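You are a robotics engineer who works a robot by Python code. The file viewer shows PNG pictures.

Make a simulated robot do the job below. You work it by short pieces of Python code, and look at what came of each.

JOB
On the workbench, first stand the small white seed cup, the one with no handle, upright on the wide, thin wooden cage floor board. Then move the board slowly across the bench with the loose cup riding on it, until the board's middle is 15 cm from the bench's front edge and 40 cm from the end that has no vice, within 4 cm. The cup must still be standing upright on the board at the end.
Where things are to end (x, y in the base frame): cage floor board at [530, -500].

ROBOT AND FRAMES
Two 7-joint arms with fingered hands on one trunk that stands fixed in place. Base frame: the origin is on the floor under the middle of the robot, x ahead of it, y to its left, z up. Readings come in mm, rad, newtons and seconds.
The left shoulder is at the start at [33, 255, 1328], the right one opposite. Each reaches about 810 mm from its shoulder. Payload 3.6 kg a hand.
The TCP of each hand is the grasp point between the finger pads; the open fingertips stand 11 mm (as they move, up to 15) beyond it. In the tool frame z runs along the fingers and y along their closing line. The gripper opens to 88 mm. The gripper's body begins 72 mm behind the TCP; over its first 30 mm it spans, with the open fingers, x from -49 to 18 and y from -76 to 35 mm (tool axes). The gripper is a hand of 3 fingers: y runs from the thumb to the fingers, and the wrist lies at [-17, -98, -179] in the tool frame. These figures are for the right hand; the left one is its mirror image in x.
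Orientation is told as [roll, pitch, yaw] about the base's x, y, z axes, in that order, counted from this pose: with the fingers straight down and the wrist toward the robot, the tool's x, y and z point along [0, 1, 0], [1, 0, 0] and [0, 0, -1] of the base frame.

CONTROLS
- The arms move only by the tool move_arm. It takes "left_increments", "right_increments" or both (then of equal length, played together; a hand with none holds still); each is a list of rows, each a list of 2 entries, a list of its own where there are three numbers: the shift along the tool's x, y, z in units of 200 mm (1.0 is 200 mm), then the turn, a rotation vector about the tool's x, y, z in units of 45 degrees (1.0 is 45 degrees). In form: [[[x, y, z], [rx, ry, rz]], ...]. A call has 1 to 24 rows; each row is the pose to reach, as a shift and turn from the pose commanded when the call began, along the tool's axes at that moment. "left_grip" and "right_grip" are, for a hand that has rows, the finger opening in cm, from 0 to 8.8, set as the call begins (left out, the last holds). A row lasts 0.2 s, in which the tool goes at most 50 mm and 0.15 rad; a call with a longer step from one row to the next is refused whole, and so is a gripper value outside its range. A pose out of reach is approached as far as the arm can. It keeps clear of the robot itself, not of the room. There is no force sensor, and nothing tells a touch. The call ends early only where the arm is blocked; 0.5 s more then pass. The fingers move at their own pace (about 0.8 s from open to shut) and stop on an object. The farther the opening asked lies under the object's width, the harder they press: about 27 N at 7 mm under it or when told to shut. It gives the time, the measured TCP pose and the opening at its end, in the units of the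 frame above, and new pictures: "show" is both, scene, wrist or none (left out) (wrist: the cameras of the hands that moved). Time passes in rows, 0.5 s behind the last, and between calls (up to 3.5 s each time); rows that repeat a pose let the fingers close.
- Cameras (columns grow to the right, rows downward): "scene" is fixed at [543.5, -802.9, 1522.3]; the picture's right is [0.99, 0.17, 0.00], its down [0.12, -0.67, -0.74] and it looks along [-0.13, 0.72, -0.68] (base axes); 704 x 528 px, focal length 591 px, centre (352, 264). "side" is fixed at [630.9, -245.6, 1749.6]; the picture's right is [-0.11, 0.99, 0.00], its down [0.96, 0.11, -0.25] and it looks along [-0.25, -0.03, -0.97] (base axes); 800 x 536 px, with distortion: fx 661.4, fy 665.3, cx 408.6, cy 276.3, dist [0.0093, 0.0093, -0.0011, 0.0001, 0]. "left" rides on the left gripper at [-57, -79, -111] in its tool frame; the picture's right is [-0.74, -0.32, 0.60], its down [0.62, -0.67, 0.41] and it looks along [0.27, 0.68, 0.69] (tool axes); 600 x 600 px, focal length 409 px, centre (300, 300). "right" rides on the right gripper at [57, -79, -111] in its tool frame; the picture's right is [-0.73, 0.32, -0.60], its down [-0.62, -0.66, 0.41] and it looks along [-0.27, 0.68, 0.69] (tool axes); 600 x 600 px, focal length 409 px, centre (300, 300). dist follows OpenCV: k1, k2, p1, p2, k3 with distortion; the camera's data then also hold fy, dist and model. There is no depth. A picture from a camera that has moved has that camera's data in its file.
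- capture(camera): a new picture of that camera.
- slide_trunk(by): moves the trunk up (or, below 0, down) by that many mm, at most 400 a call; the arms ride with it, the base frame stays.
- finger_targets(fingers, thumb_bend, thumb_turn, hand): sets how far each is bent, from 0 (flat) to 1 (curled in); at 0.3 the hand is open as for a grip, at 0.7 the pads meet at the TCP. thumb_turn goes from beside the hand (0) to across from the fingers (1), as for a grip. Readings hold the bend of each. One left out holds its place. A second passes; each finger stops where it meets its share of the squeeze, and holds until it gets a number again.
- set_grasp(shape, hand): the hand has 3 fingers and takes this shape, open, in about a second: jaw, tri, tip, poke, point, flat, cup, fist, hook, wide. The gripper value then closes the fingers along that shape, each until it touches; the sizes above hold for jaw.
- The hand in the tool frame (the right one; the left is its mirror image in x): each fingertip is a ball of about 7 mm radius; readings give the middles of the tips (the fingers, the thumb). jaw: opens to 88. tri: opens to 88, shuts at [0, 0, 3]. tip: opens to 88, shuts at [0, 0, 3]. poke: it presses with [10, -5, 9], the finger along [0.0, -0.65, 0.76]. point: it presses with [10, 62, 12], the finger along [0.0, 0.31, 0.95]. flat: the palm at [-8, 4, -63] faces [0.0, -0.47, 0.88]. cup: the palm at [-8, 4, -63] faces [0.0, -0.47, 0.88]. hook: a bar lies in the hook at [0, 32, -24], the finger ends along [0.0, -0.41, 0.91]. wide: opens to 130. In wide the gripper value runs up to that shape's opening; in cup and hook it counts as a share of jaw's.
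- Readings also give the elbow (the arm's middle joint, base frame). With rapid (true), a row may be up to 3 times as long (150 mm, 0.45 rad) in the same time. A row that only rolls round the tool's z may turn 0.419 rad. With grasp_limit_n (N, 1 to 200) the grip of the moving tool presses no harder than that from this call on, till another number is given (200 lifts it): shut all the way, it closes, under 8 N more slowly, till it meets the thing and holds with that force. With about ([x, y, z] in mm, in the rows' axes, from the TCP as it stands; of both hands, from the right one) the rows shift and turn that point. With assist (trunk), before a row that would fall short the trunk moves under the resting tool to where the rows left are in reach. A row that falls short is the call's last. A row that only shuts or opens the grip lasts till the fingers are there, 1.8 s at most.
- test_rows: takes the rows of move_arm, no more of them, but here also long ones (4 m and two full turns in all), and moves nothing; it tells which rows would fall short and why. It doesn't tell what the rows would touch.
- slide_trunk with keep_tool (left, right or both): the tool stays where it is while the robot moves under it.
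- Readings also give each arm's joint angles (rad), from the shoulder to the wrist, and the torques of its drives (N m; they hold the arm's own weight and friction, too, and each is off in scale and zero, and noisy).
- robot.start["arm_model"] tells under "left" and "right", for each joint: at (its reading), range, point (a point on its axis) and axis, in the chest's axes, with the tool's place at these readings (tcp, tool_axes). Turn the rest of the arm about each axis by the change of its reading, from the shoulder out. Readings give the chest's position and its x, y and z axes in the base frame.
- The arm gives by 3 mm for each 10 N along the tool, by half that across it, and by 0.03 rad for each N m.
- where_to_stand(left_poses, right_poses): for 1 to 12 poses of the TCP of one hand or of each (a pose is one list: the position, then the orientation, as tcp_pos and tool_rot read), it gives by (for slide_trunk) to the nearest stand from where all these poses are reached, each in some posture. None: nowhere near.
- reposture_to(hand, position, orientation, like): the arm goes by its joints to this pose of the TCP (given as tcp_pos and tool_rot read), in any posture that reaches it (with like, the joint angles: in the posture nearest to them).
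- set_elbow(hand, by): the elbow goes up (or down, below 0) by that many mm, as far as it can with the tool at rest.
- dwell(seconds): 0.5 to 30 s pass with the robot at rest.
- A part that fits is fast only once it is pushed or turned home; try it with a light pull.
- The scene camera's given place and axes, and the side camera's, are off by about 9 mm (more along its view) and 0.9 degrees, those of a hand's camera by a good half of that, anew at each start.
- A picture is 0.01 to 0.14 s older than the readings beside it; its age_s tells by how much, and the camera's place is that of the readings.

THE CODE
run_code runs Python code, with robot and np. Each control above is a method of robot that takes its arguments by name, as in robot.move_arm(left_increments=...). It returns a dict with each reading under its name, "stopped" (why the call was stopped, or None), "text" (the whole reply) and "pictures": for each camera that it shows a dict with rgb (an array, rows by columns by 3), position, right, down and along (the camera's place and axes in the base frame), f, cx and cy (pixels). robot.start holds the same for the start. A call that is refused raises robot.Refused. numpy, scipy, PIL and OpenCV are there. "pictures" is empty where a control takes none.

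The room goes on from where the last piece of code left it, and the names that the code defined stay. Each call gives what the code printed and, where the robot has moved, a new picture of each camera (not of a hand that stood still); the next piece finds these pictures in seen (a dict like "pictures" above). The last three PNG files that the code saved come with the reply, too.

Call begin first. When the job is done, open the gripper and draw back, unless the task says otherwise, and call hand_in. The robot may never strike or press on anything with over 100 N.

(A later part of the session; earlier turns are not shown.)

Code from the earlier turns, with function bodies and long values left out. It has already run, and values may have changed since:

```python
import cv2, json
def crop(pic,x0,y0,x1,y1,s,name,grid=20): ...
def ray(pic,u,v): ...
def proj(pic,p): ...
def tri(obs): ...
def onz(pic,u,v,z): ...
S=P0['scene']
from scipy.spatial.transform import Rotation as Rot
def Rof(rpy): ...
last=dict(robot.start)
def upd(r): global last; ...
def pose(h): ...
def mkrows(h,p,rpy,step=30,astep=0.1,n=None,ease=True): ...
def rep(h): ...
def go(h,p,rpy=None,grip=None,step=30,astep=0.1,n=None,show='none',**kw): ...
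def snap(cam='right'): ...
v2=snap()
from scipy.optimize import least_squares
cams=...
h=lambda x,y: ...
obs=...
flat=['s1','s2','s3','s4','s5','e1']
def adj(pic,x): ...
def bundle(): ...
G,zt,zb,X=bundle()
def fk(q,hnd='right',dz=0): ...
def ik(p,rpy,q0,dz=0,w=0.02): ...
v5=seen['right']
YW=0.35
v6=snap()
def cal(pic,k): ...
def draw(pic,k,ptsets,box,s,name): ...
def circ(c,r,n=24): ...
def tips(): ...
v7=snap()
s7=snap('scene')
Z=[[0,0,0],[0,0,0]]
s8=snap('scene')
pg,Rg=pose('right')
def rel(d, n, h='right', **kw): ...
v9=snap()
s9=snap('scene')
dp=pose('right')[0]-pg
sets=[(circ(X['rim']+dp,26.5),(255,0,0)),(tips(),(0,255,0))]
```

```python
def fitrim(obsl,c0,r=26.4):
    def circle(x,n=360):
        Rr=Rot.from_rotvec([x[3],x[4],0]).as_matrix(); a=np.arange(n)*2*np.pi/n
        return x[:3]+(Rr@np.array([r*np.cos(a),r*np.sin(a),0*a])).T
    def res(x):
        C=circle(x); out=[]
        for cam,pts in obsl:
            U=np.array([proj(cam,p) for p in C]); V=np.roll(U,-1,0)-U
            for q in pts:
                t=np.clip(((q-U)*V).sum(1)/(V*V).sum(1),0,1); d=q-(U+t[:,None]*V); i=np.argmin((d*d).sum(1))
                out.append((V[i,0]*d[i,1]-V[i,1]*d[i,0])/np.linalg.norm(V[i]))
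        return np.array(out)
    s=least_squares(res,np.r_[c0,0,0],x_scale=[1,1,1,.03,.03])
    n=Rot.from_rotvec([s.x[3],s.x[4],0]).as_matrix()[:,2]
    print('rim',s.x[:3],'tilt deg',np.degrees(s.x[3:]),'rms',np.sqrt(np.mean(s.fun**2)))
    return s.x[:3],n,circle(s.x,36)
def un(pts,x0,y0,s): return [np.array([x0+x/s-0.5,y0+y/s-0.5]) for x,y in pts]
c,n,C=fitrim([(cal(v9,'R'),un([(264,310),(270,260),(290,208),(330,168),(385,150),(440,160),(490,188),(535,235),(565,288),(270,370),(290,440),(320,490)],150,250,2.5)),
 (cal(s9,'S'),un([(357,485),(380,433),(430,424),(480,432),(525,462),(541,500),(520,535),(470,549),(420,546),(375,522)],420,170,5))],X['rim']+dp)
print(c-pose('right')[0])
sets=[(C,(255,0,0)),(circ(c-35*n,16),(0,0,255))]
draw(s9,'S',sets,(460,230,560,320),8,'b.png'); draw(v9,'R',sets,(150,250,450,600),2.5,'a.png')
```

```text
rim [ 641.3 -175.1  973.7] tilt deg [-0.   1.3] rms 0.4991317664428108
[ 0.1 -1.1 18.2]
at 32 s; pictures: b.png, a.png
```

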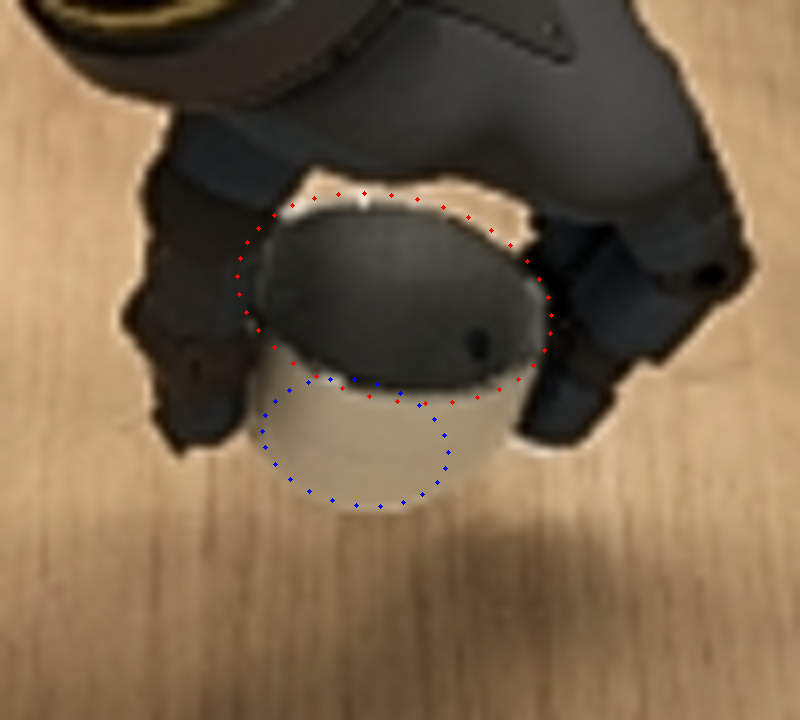

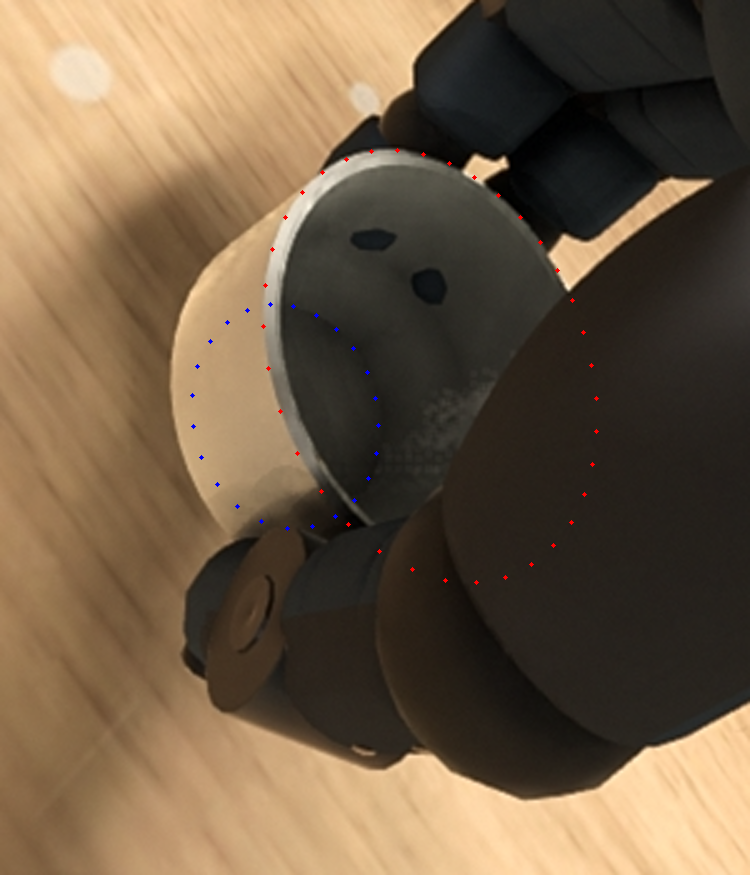

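```python
BC=np.mean([X[k] for k in('A','B','C','Dc')],0); print(BC)
print(robot.test_rows(right_increments=mkrows('right',[455,-237,950],None,step=15))['text'])
go('right',[455,-237,950],None,step=15)
go('right',[455,-237,922],None,step=8)
v10=snap(); s10=snap('scene')
dp=pose('right')[0]+np.array([0.1,-1.1,18.2])
sets=[(circ(dp,26.4),(255,0,0)),(circ(dp-[0,0,35],16),(0,0,255)),(tips(),(0,255,0))]
draw(s10,'S',sets,(280,230,460,390),5,'b.png'); draw(v10,'R',sets,(150,250,450,600),2.5,'a.png')
```

```text
[ 451.6 -235.3  891.8]
every row is in reach
right fingertips at the last pose, as now bent (base frame): [[479.0, -219.0, 944.0], [485.0, -238.0, 944.0], [427.0, -249.0, 946.0]]
right [ 456.1 -237.9  949.9] [0.001, 0.008, 0.348] open 42.3 elbow [167.7, -493.8, 1172.8] stopped None t 36.3
right [ 454.2 -237.1  921.3] [-0.001, 0.008, 0.348] open 42.3 elbow [163.9, -485.3, 1158.4] stopped None t 37.9
at 38 s; pictures: scene, right, side, b.png, a.png
```

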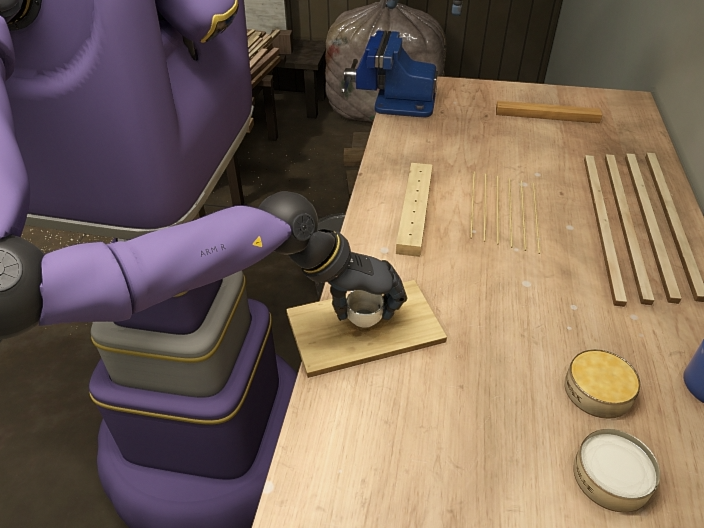

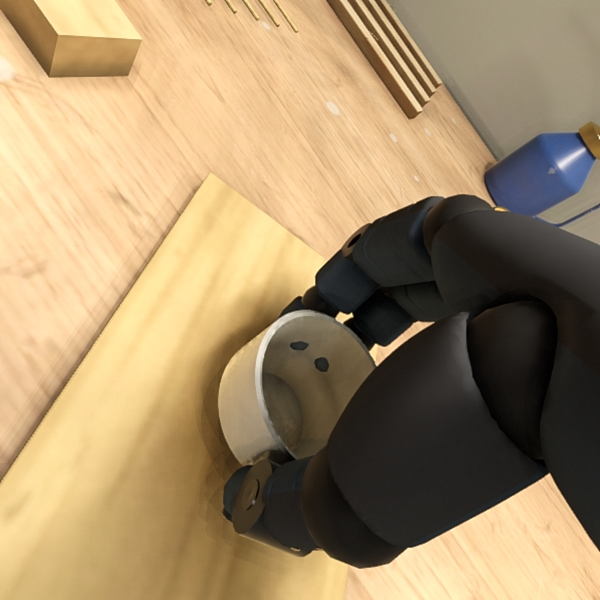

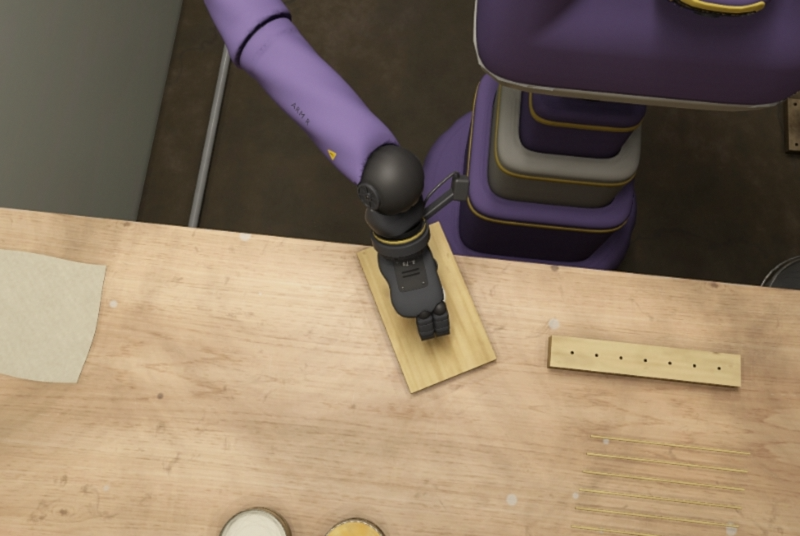

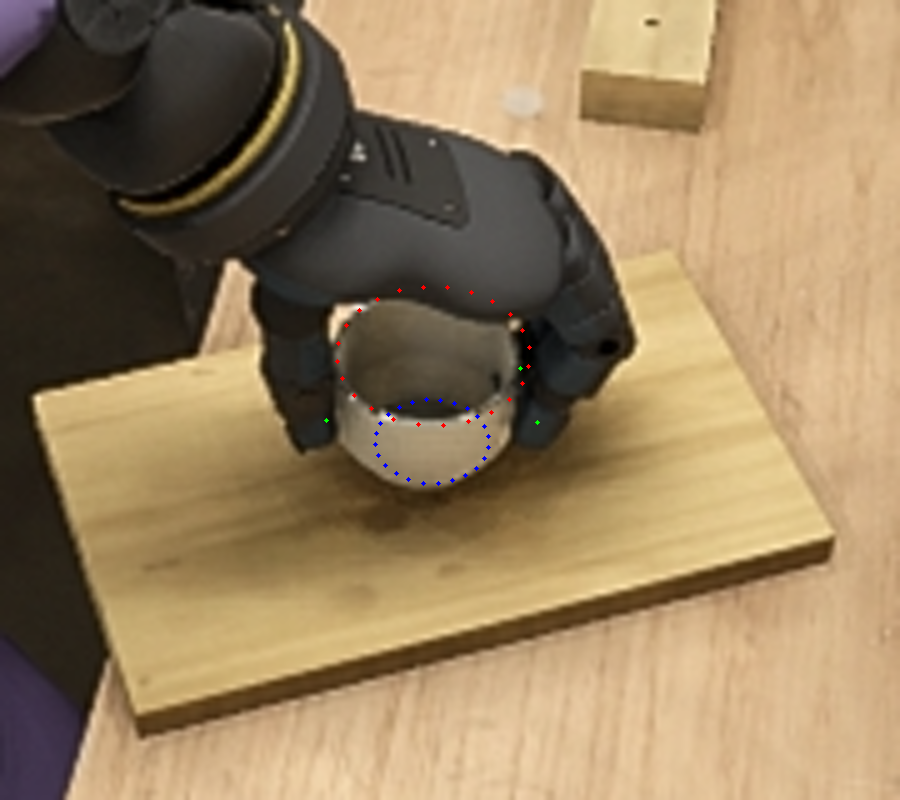

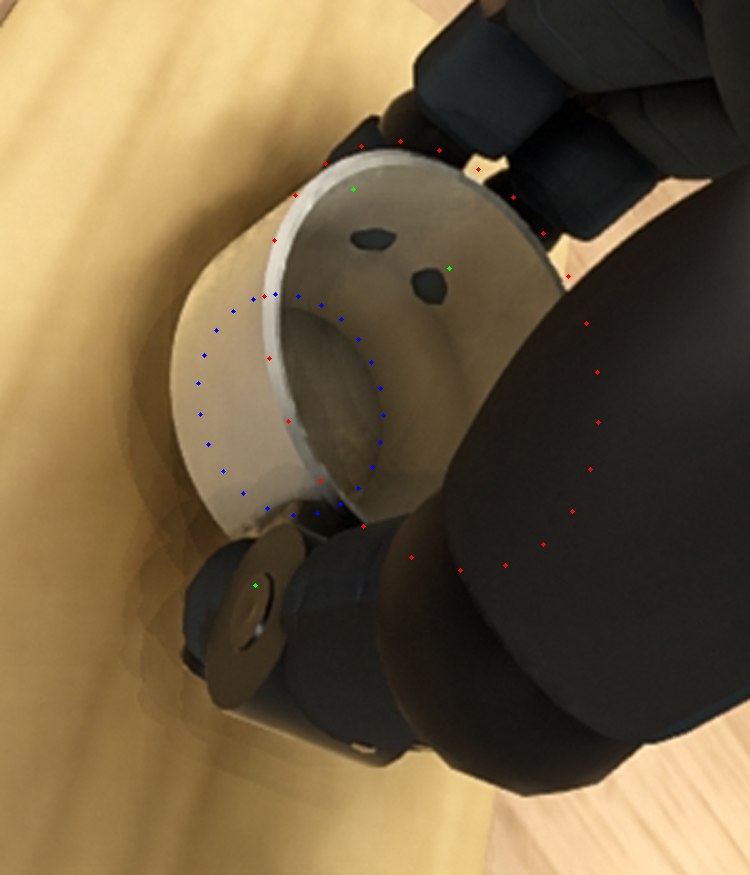

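```python
print(last['right_joint torques'])
rel([0,0,-8],5); print(last['right_joint torques'])
rel([0,0,-4.5],5); print(last['right_joint torques'])
v11=snap(); s11=snap('scene')
dp=pose('right')[0]+np.array([0.1,-1.1,18.2])
sets=[(circ(dp,26.4),(255,0,0)),(circ(dp-[0,0,35],16),(0,0,255)),(tips(),(0,255,0))]
draw(s11,'S',[],(310,260,420,360),8,'b.png'); draw(v11,'R',sets,(150,250,450,600),2.5,'a.png')
```

```text
[6.7, 5.99, 5.05, 4.11, -0.09, 0.53, 0.04]
right [ 455.2 -236.6  913.9] [0.001, 0.008, 0.348] open 42.3 elbow [165.9, -481.6, 1158.0] stopped None t 39.2
[6.57, 5.05, 4.88, 3.52, -0.12, 0.41, 0.06]
right [ 455.1 -237.   909.1] [0.001, 0.007, 0.348] open 41.8 elbow [166.5, -480.4, 1155.0] stopped None t 40.5
[6.58, 5.38, 4.11, 2.09, -0.06, 0.26, -0.03]
at 41 s; pictures: scene, right, side, b.png, a.png
```

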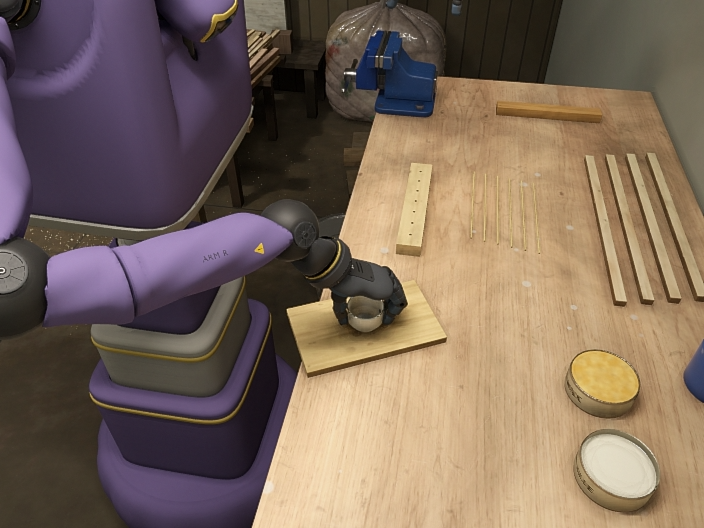

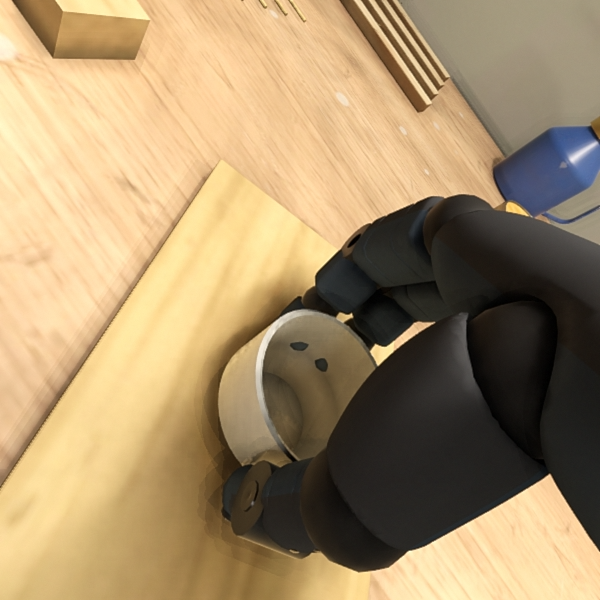

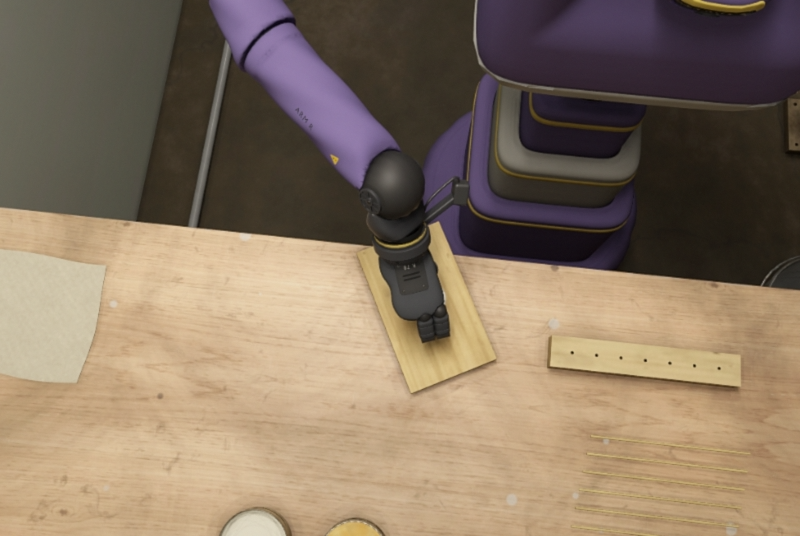

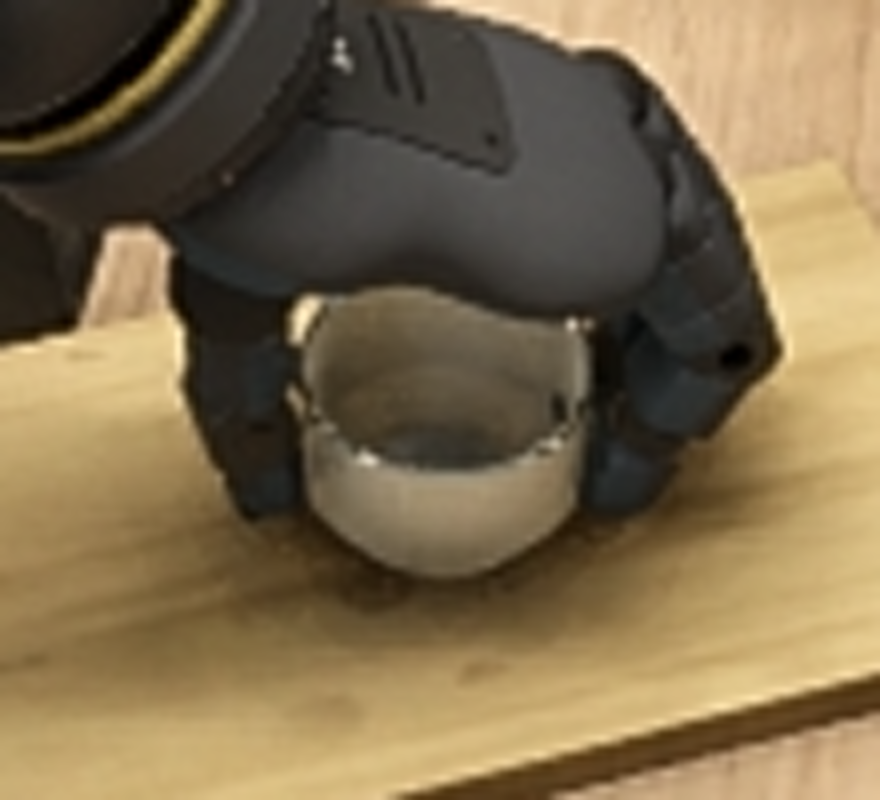

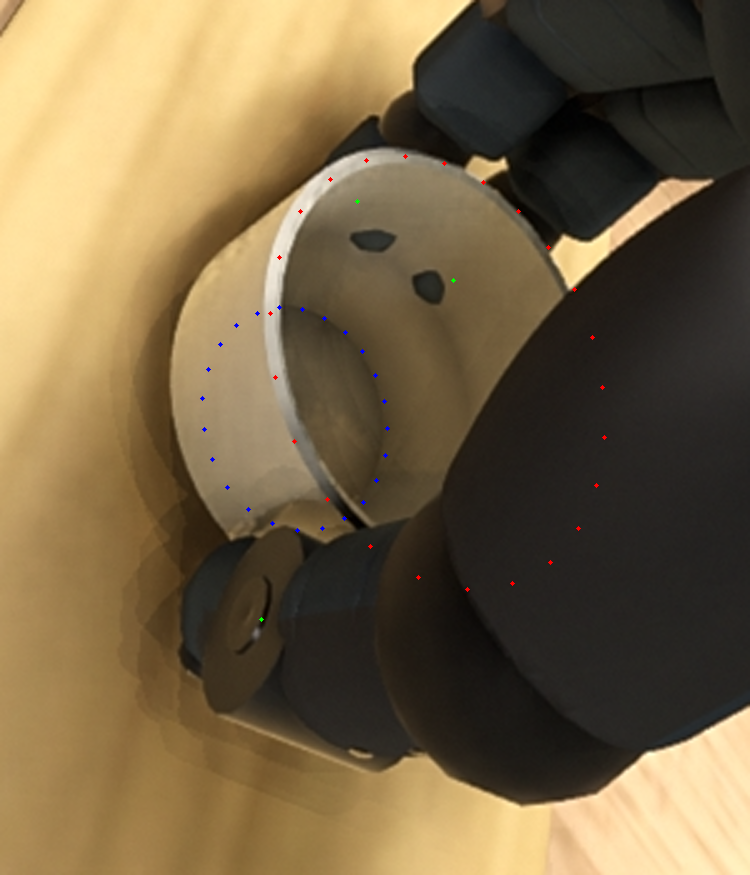

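```python
r=upd(robot.move_arm(right_increments=[Z]*5,right_grip=6.0)); rep('right')
r=upd(robot.move_arm(right_increments=[Z]*4,right_grip=8.8)); rep('right')
rel([0,0,80],10)
v12=snap(); s12=snap('scene')
draw(s12,'S',[],(280,230,460,390),5,'b.png')
```

```text
right [ 456.5 -237.   908.5] [0.001, 0.008, 0.348] open 60.5 elbow [163.0, -481.4, 1155.4] stopped None t 42.3
right [ 456.5 -237.   908.5] [0.001, 0.008, 0.348] open 81.5 elbow [163.0, -481.4, 1155.4] stopped None t 48.1
right [ 454.7 -236.4  988.7] [-0.001, 0.008, 0.348] open 81.5 elbow [171.0, -495.9, 1185.2] stopped None t 50.6
at 51 s; pictures: scene, right, side, b.png
```

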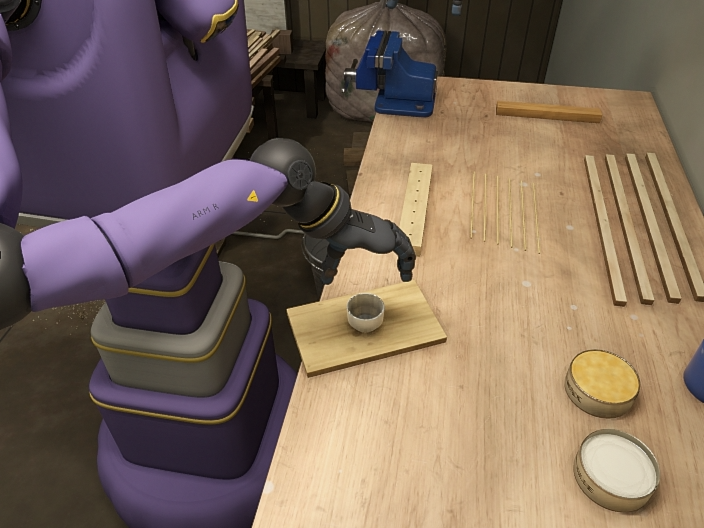

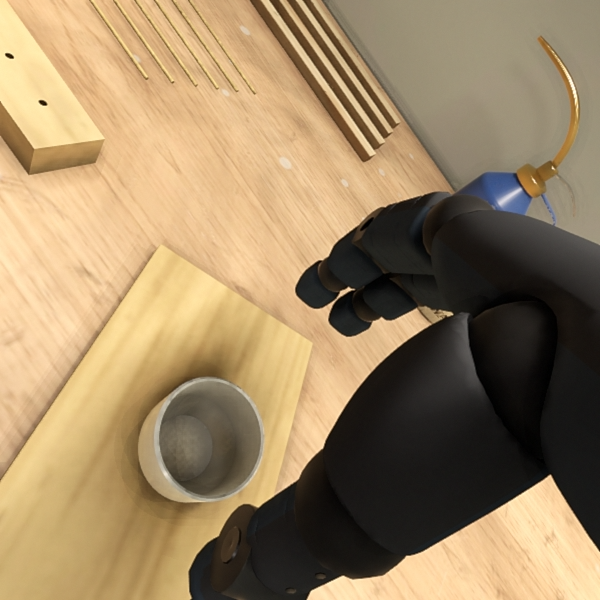

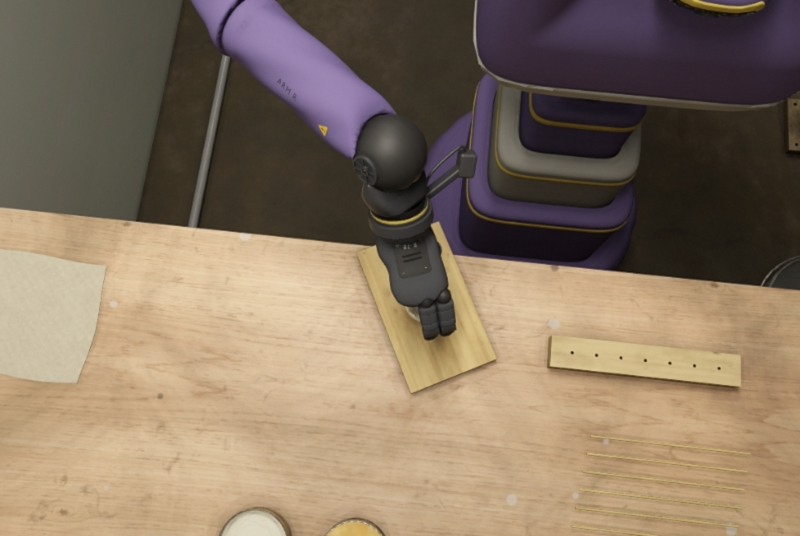

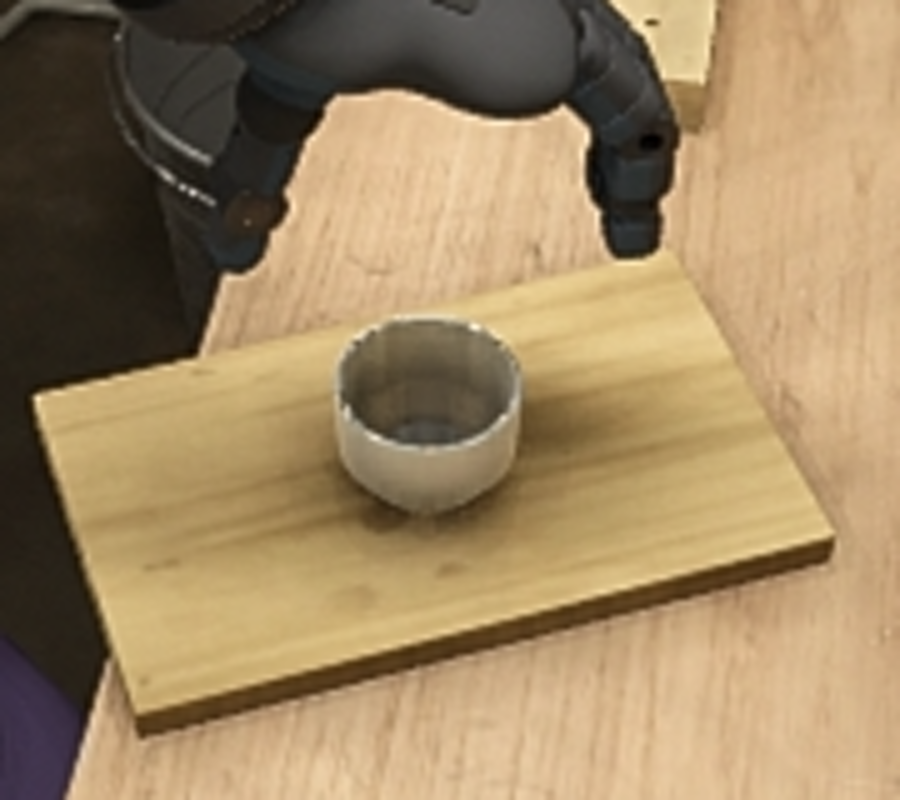

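```python
crop(v2,115,310,165,360,12,'a.png',grid=10)
crop(S,425,320,460,350,16,'b.png',grid=5)
crop(S,295,360,330,385,16,'c.png',grid=5)
def blob(pic,uv,R=16):
    x,y=int(round(uv[0])),int(round(uv[1])); p=pic['rgb'][y-R:y+R+1,x-R:x+R+1].astype(float)
    g=p[...,2]/(p[...,0]+1); g=cv2.GaussianBlur(g,(0,0),0.8); bg=np.median(g); top=g[R-2:R+3,R-2:R+3].max()
    m=(g>(bg+top)/2).astype(np.uint8); n,lab,st,cen=cv2.connectedComponentsWithStats(m)
    i=1+np.argmin(np.linalg.norm(cen[1:]-R,axis=1)); return tuple(cen[i]+[x-R,y-R])
for nm,v in (('v5',v5),('v6',v6),('v7',v7),('v9',v9),('v10',v10),('v12',v12)):
    cams[nm]=(v,'R')
obs['s1'].update(v5=(188,156),v6=(162,301),v7=(228,227),v9=(181,279),v10=(333,108),v12=(285,163))
obs['s3'].update(v5=(247,179),v6=(273,308),v10=(394,138),v12=(345,183))
obs['s4'].update(v6=(301,367),v5=(259,209))
obs['s5'].update(v6=(124,77),v9=(139,47),v5=(182,55),v12=(245,31))
obs['s6']={'v6':(57,192),'v7':(97,81),'v9':(71,161),'v2':(134,127),'v3':(235.5,132),'v1':(95,69)}
flat.append('s6')
for n in ('s1','s3','s4','s5','s6'):
    for c in obs[n]:
        if c.startswith('v'):
            b=blob(cams[c][0],obs[n][c]); 
            if np.linalg.norm(np.subtract(b,obs[n][c]))<2.5: obs[n][c]=b
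obs['B'].update(v5=(38,191.5),v10=(210.5,173),v12=(161,244.5)); obs['C'].update(v5=(161,286),v12=(312.5,343.5))
G,zt,zb,X=bundle()
```

```text
cost 30.025767375161514 n 291 zt 882.2057093207615 +- 2.5117226037711435 zb 894.3162598037308
S [-5.4 -6.3  8.1] [ 0.3 -0.4  0.1]
D [ 4.  -0.1 -1. ] [-0.2  0.3  0.1]
R [ 3.5 -4.8  7. ] [ 0.2 -0.2 -0.4]
L [-0.6  0.3 -0.5] [0.2 0.  0.2]
A [ 335.6 -228.3  894.3]
B [ 513.2 -136.5  894.2]
C [ 568.4 -242.1  894.4]
Dc [ 392.1 -334.5  894.3]
rim [ 643.5 -173.9  916.7]
s1 [ 684.2 -103.   882.3]
s2 [457.3 -62.6 882.2]
s3 [ 751.2 -141.8  882.2]
s4 [ 741.6 -184.9  882.1]
s5 [762.5  50.  882.2]
h1 [496.9 -42.2 905.2]
e1 [ 382.9 -490.2  882.2]
s6 [670.8 -24.  882.2]
at 51 s; pictures: a.png, b.png, c.png
```

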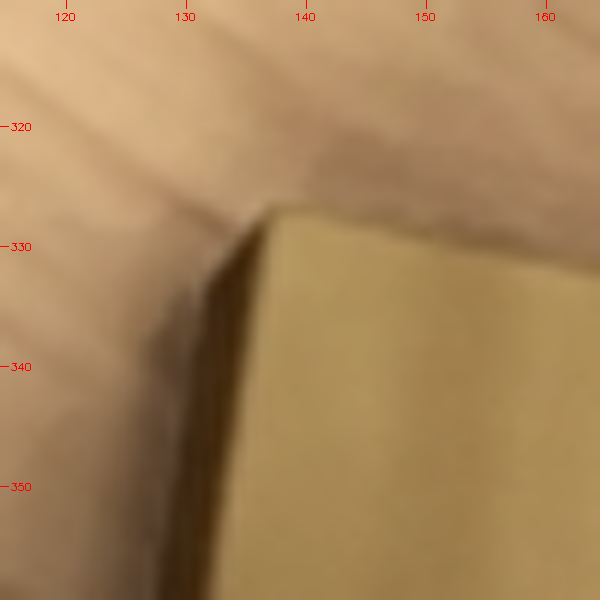

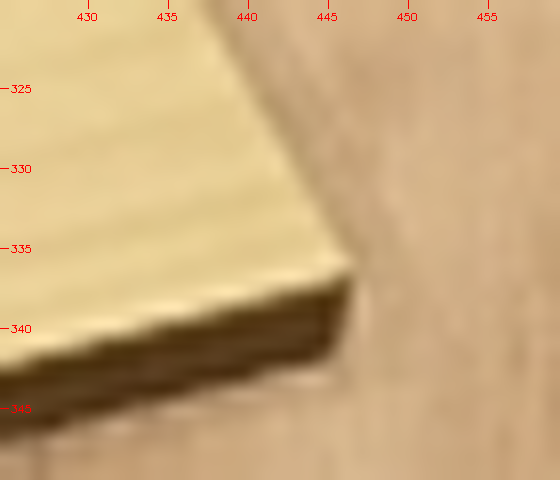

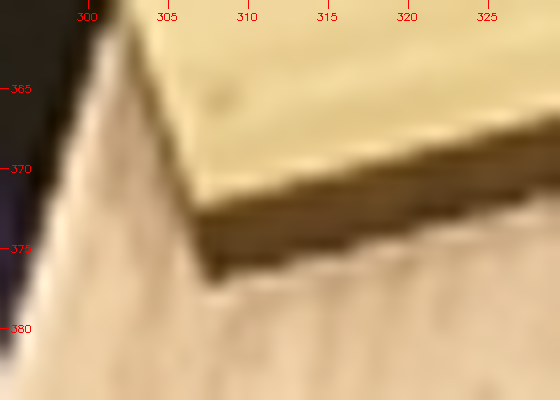

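```python
BC=np.mean([X[k] for k in('A','B','C','Dc')],0)
u=(X['B']-X['A']+X['C']-X['Dc']); u[2]=0; u/=np.linalg.norm(u); nn=np.array([-u[1],u[0],0])
th=np.arctan2(u[1],u[0]); print(BC,np.degrees(th))
yaw=th+np.radians(5)
Rp=Rot.from_euler('z',yaw)*Rot.from_euler('y',-0.02)
rpyP=Rp.as_euler('xyz'); print(rpyP, (Rof(rpyP)@np.array([[0,51,2.7],[0,-51,0.6]]).T).T)
T0=BC+90*nn+12*u; T0[2]=985
go('right',T0,rpyP,grip=8.8,grasp_limit_n=200,step=20)
T0[2]=903
go('right',T0,rpyP,step=12)
print(last['right_fingertips'],last['right_joint angles'],last['right_joint torques'])
Tend=T0+np.array([530,-500,0])-[BC[0],BC[1],0]-15*nn; Tend[2]=895
print(robot.test_rows(right_increments=mkrows('right',Tend,None,step=20))['text'])
v13=snap(); s13=snap('scene')
sets=[([X[k] for k in('A','B','C','Dc')],(255,0,0)),(tips(),(0,255,0))]
draw(s13,'S',sets,(280,210,460,390),5,'b.png'); draw(v13,'R',sets,(150,200,450,600),2.5,'a.png')
```

```text
[ 452.3 -235.3  894.3] 27.49202044683842
[ 0.  -0.   0.6] [[ 43.1  27.4  -1.7]
 [-43.  -27.4  -1.6]]
right [ 422.4 -151.6  985.5] [0.0, -0.019, 0.569] open 81.5 elbow [194.5, -465.6, 1161.6] stopped None t 55.0
right [ 420.4 -148.6  901.5] [0.0, -0.019, 0.566] open 81.5 elbow [174.6, -451.5, 1130.2] stopped None t 57.2
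[[9.5, 50.9, 4.3], [-10.0, 51.2, 3.6], [-0.5, -51.5, 1.2]] [0.606, 0.759, -1.155, 1.897, 0.464, -0.888, 0.599] [6.52, 3.76, 4.55, 4.48, -0.12, 0.48, 0.03]
every row is in reach
right fingertips at the last pose, as now bent (base frame): [[545.0, -392.0, 892.0], [556.0, -409.0, 892.0], [464.0, -456.0, 892.0]]
at 58 s; pictures: scene, right, side, b.png, a.png
```

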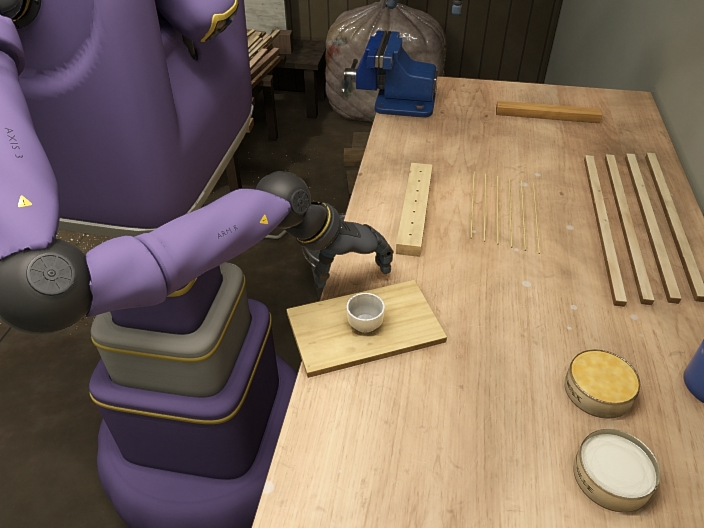

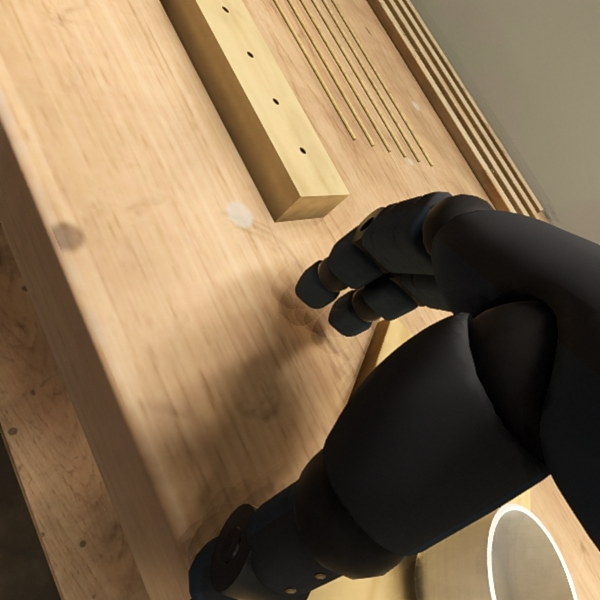

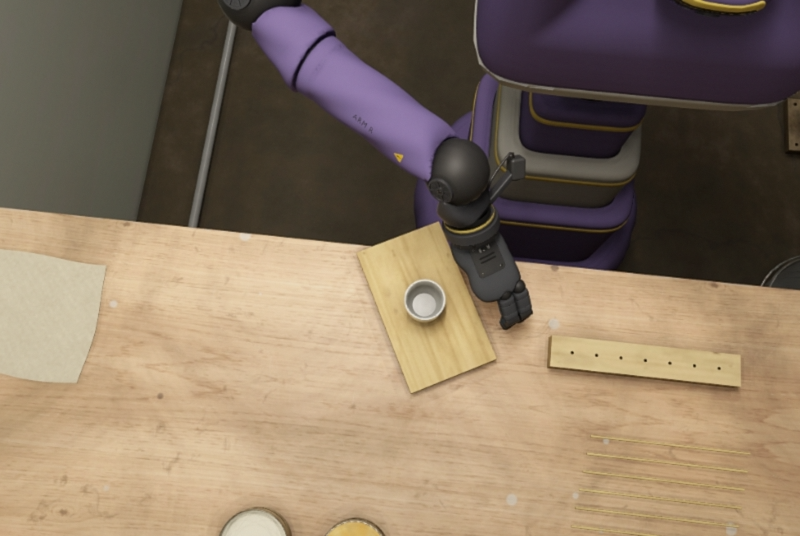

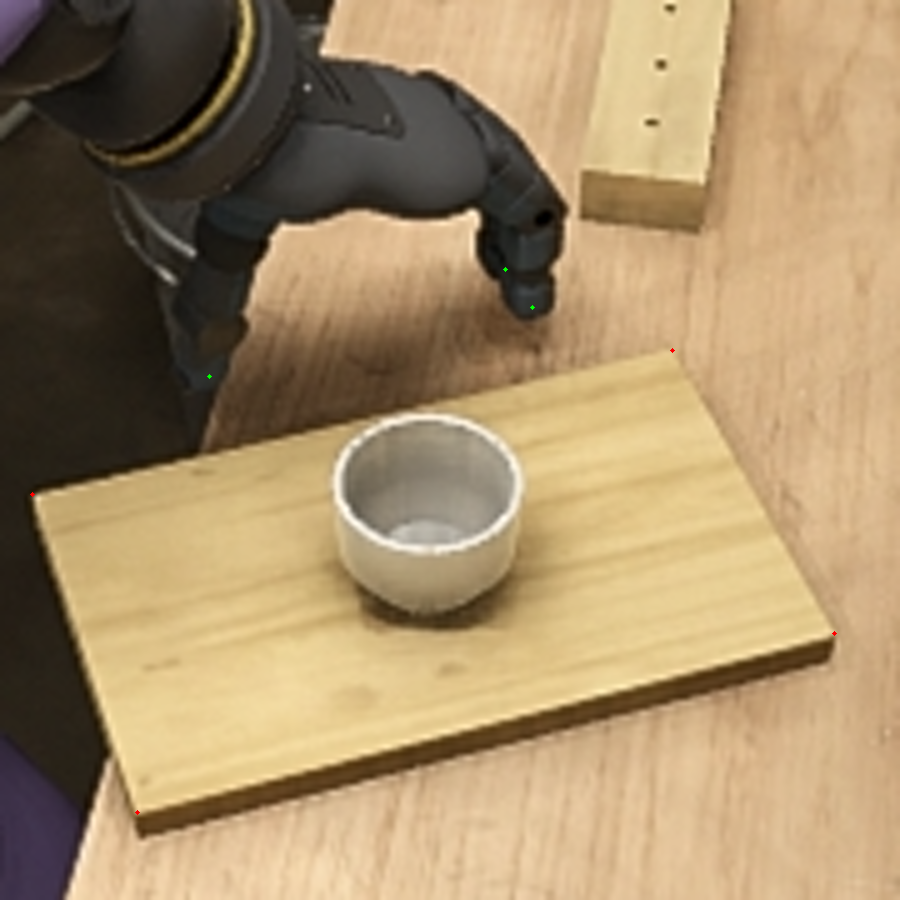

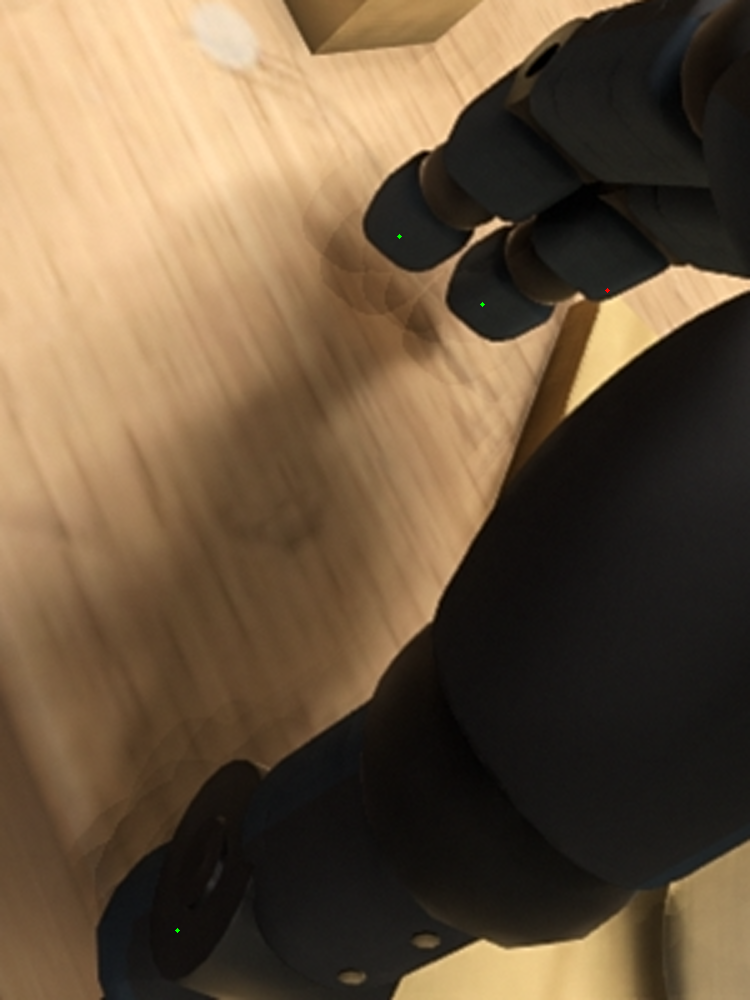

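```python
p,_=pose('right')
rel([1.0,0,894-p[2]],5); print(last['right_joint torques'])
rel(-13*nn,8); print(last['right_joint torques'])
dirn=np.array([530-BC[0],-500-BC[1],0]); L=np.linalg.norm(dirn); dirn/=L; print(L,dirn)
rel(28*dirn,12); print(last['right_joint torques'],last['right_fingertips'])
v14=snap(); s14=snap('scene'); d14=snap('side')
sets=[([X[k] for k in('A','B','C','Dc')],(255,0,0)),(tips(),(0,255,0))]
draw(s14,'S',sets,(280,230,460,410),5,'b.png'); draw(v14,'R',sets,(150,200,450,600),2.5,'a.png')
```

```text
right [ 422.4 -147.7  893.9] [0.0, -0.019, 0.566] open 81.5 elbow [178.1, -447.7, 1124.9] stopped None t 61.3
[7.0, 3.37, 4.29, 4.18, -0.06, 0.44, -0.02]
right [ 429.2 -159.9  893.7] [0.0, -0.021, 0.566] open 81.5 elbow [179.6, -451.6, 1131.2] stopped None t 63.5
[6.98, 3.5, 4.38, 4.04, -0.04, 0.45, 0.0]
275.82142212465794 [ 0.3 -1.   0. ]
right [ 436.4 -186.5  896.1] [0.001, -0.022, 0.569] open 81.1 elbow [174.1, -466.5, 1145.0] stopped None t 66.3
[7.07, 5.5, 4.91, 3.94, -0.07, 0.35, 0.01] [[9.9, 50.7, 2.6], [-9.9, 50.8, 3.2], [-0.5, -51.5, 1.2]]
at 67 s; pictures: scene, right, side, b.png, a.png
```

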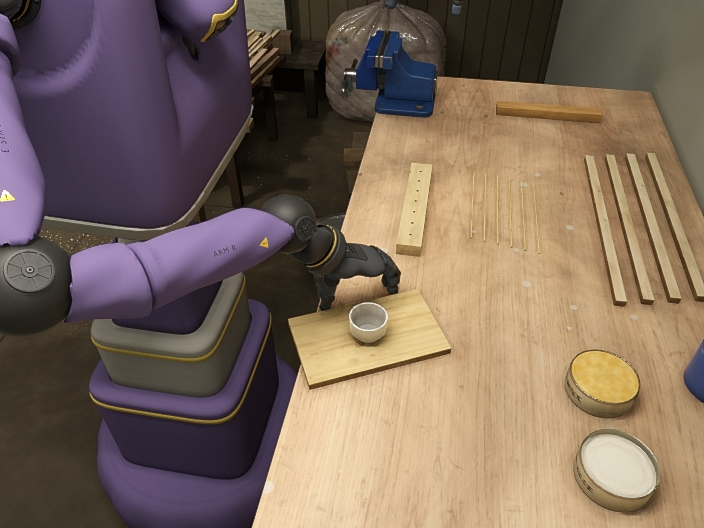

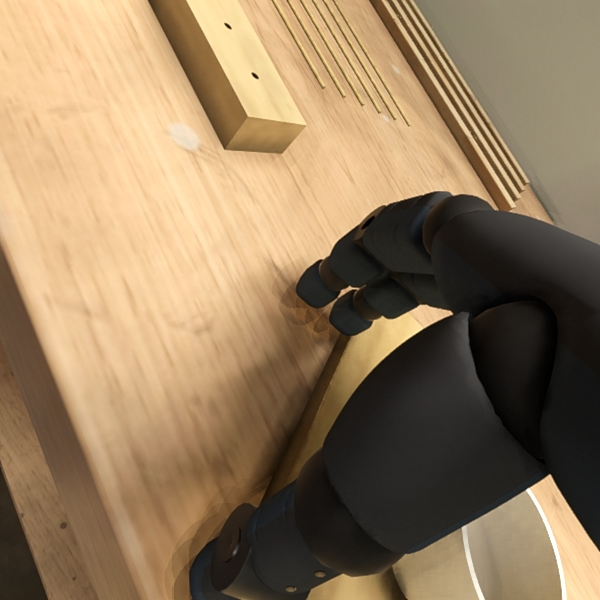

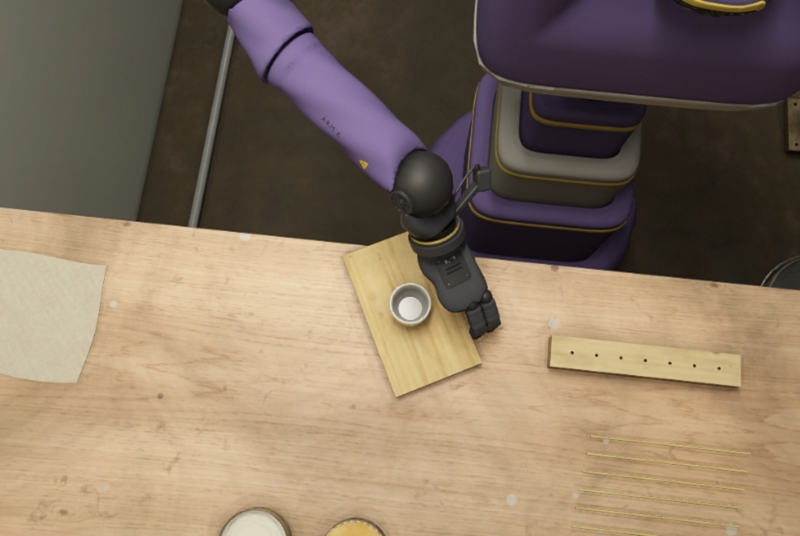

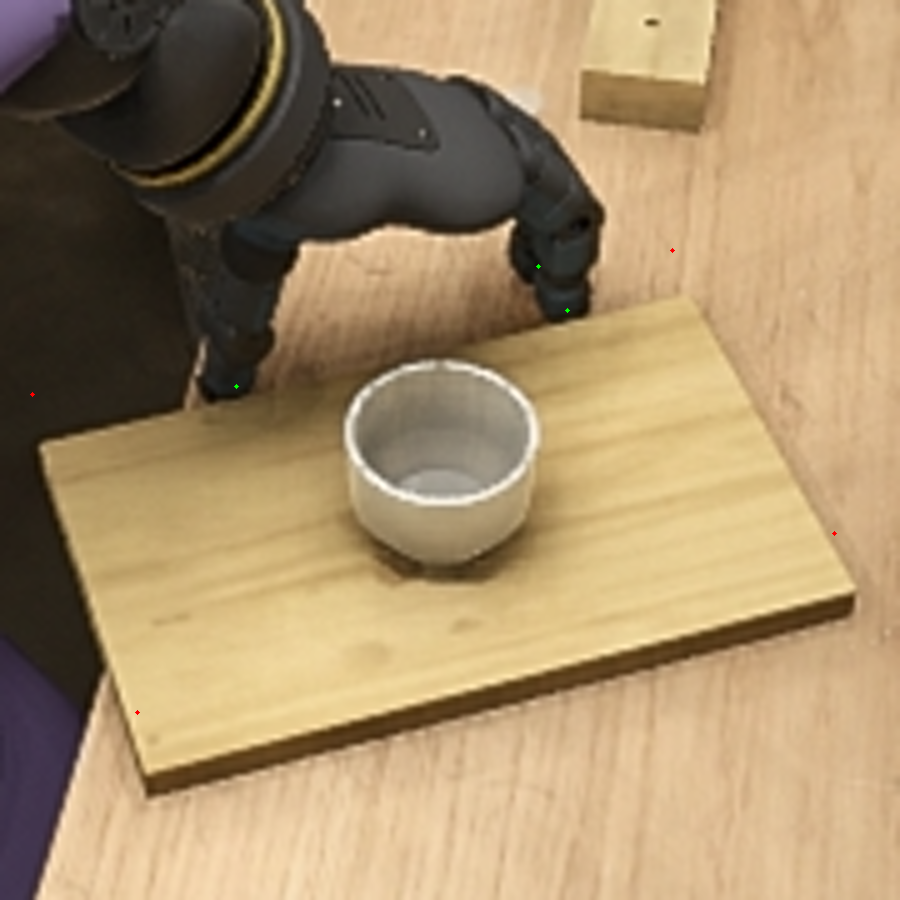

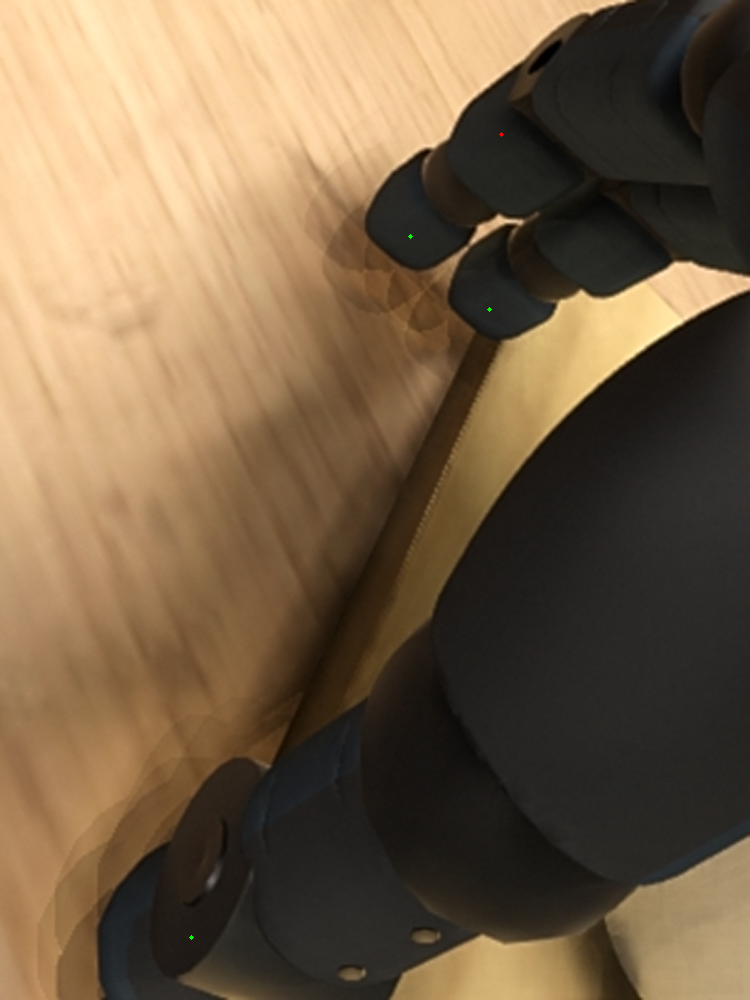

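```python
from scipy.ndimage import map_coordinates
from scipy.optimize import minimize
def rect(x,z=None):
    z=zb if z is None else z
    c,s=np.cos(x[2]),np.sin(x[2]); U=np.array([c,s,0]);N=np.array([-s,c,0]);C=np.array([x[0],x[1],z])
    return [C-100*U+60*N,C+100*U+60*N,C+100*U-60*N,C-100*U-60*N]
def yel(pic):
    a=cv2.GaussianBlur(pic['rgb'].astype(np.float32),(0,0),0.8)
    return (a[...,1]-a[...,2])-1.0*(a[...,0]-a[...,1])
def fitboard(pics,x0):
    cs=[(cal(p,k),yel(p)) for p,k in pics]
    def sc(x,w):
        Rr=rect(x); C=np.mean(Rr,0); tot=0
        for cam,Y in cs:
            for i in range(4):
                a,b=Rr[i],Rr[(i+1)%4]; o=(a+b)/2-C; o/=np.linalg.norm(o)
                for sg in (-1,1):
                    pa,pb=proj(cam,a+sg*w*o),proj(cam,b+sg*w*o)
                    Pp=pa+np.linspace(.03,.97,40)[:,None]*(pb-pa)
                    tot+=sg*map_coordinates(Y,[Pp[:,1],Pp[:,0]],order=1).mean()
        return tot
    x=np.array(x0,float)
    for w in (10,5,2.5):
        x=minimize(lambda y:sc(y*[1,1,.01],w),x*[1,1,100],method='Nelder-Mead',options=dict(initial_simplex=x*[1,1,100]+np.vstack([np.zeros(3),np.eye(3)*w/2]))).x*[1,1,.01]
    print('board',x[:2],'deg',round(np.degrees(x[2]),1)); return x
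bx=fitboard([(s14,'S'),(d14,'D')],[BC[0]+6,BC[1]-20,th])
def push(dist,dz):
    global bx
    d=np.array([530-bx[0],-500-bx[1],0]); d/=np.linalg.norm(d)
    rel(dist*d+[0,0,dz],24); print(last['right_joint torques'],last['right_fingertips'])
    s=snap('scene'); dd=snap('side')
    bx=fitboard([(s,'S'),(dd,'D')],bx+[dist*d[0],dist*d[1],0])
    sets=[(rect(bx),(255,0,0)),(tips(),(0,255,0))]
    u0=proj(cal(s,'S'),[bx[0],bx[1],zb]).astype(int)
    draw(s,'S',sets,(u0[0]-115,u0[1]-120,u0[0]+115,min(528,u0[1]+80)),4,'b.png')
push(85,-1.2)
```

```text
board [ 459.4 -254.4] deg 27.5
right [ 459.  -268.5  892. ] [0.001, -0.022, 0.569] open 88.0 elbow [161.3, -494.7, 1180.2] stopped None t 72.7
[7.22, 6.83, 4.79, 2.1, 0.03, 0.46, 0.0] [[9.9, 50.7, 2.6], [-9.9, 50.8, 3.2], [-0.5, -51.5, 1.2]]
board [ 487.1 -335. ] deg 27.8
at 73 s; pictures: scene, right, side, b.png
```

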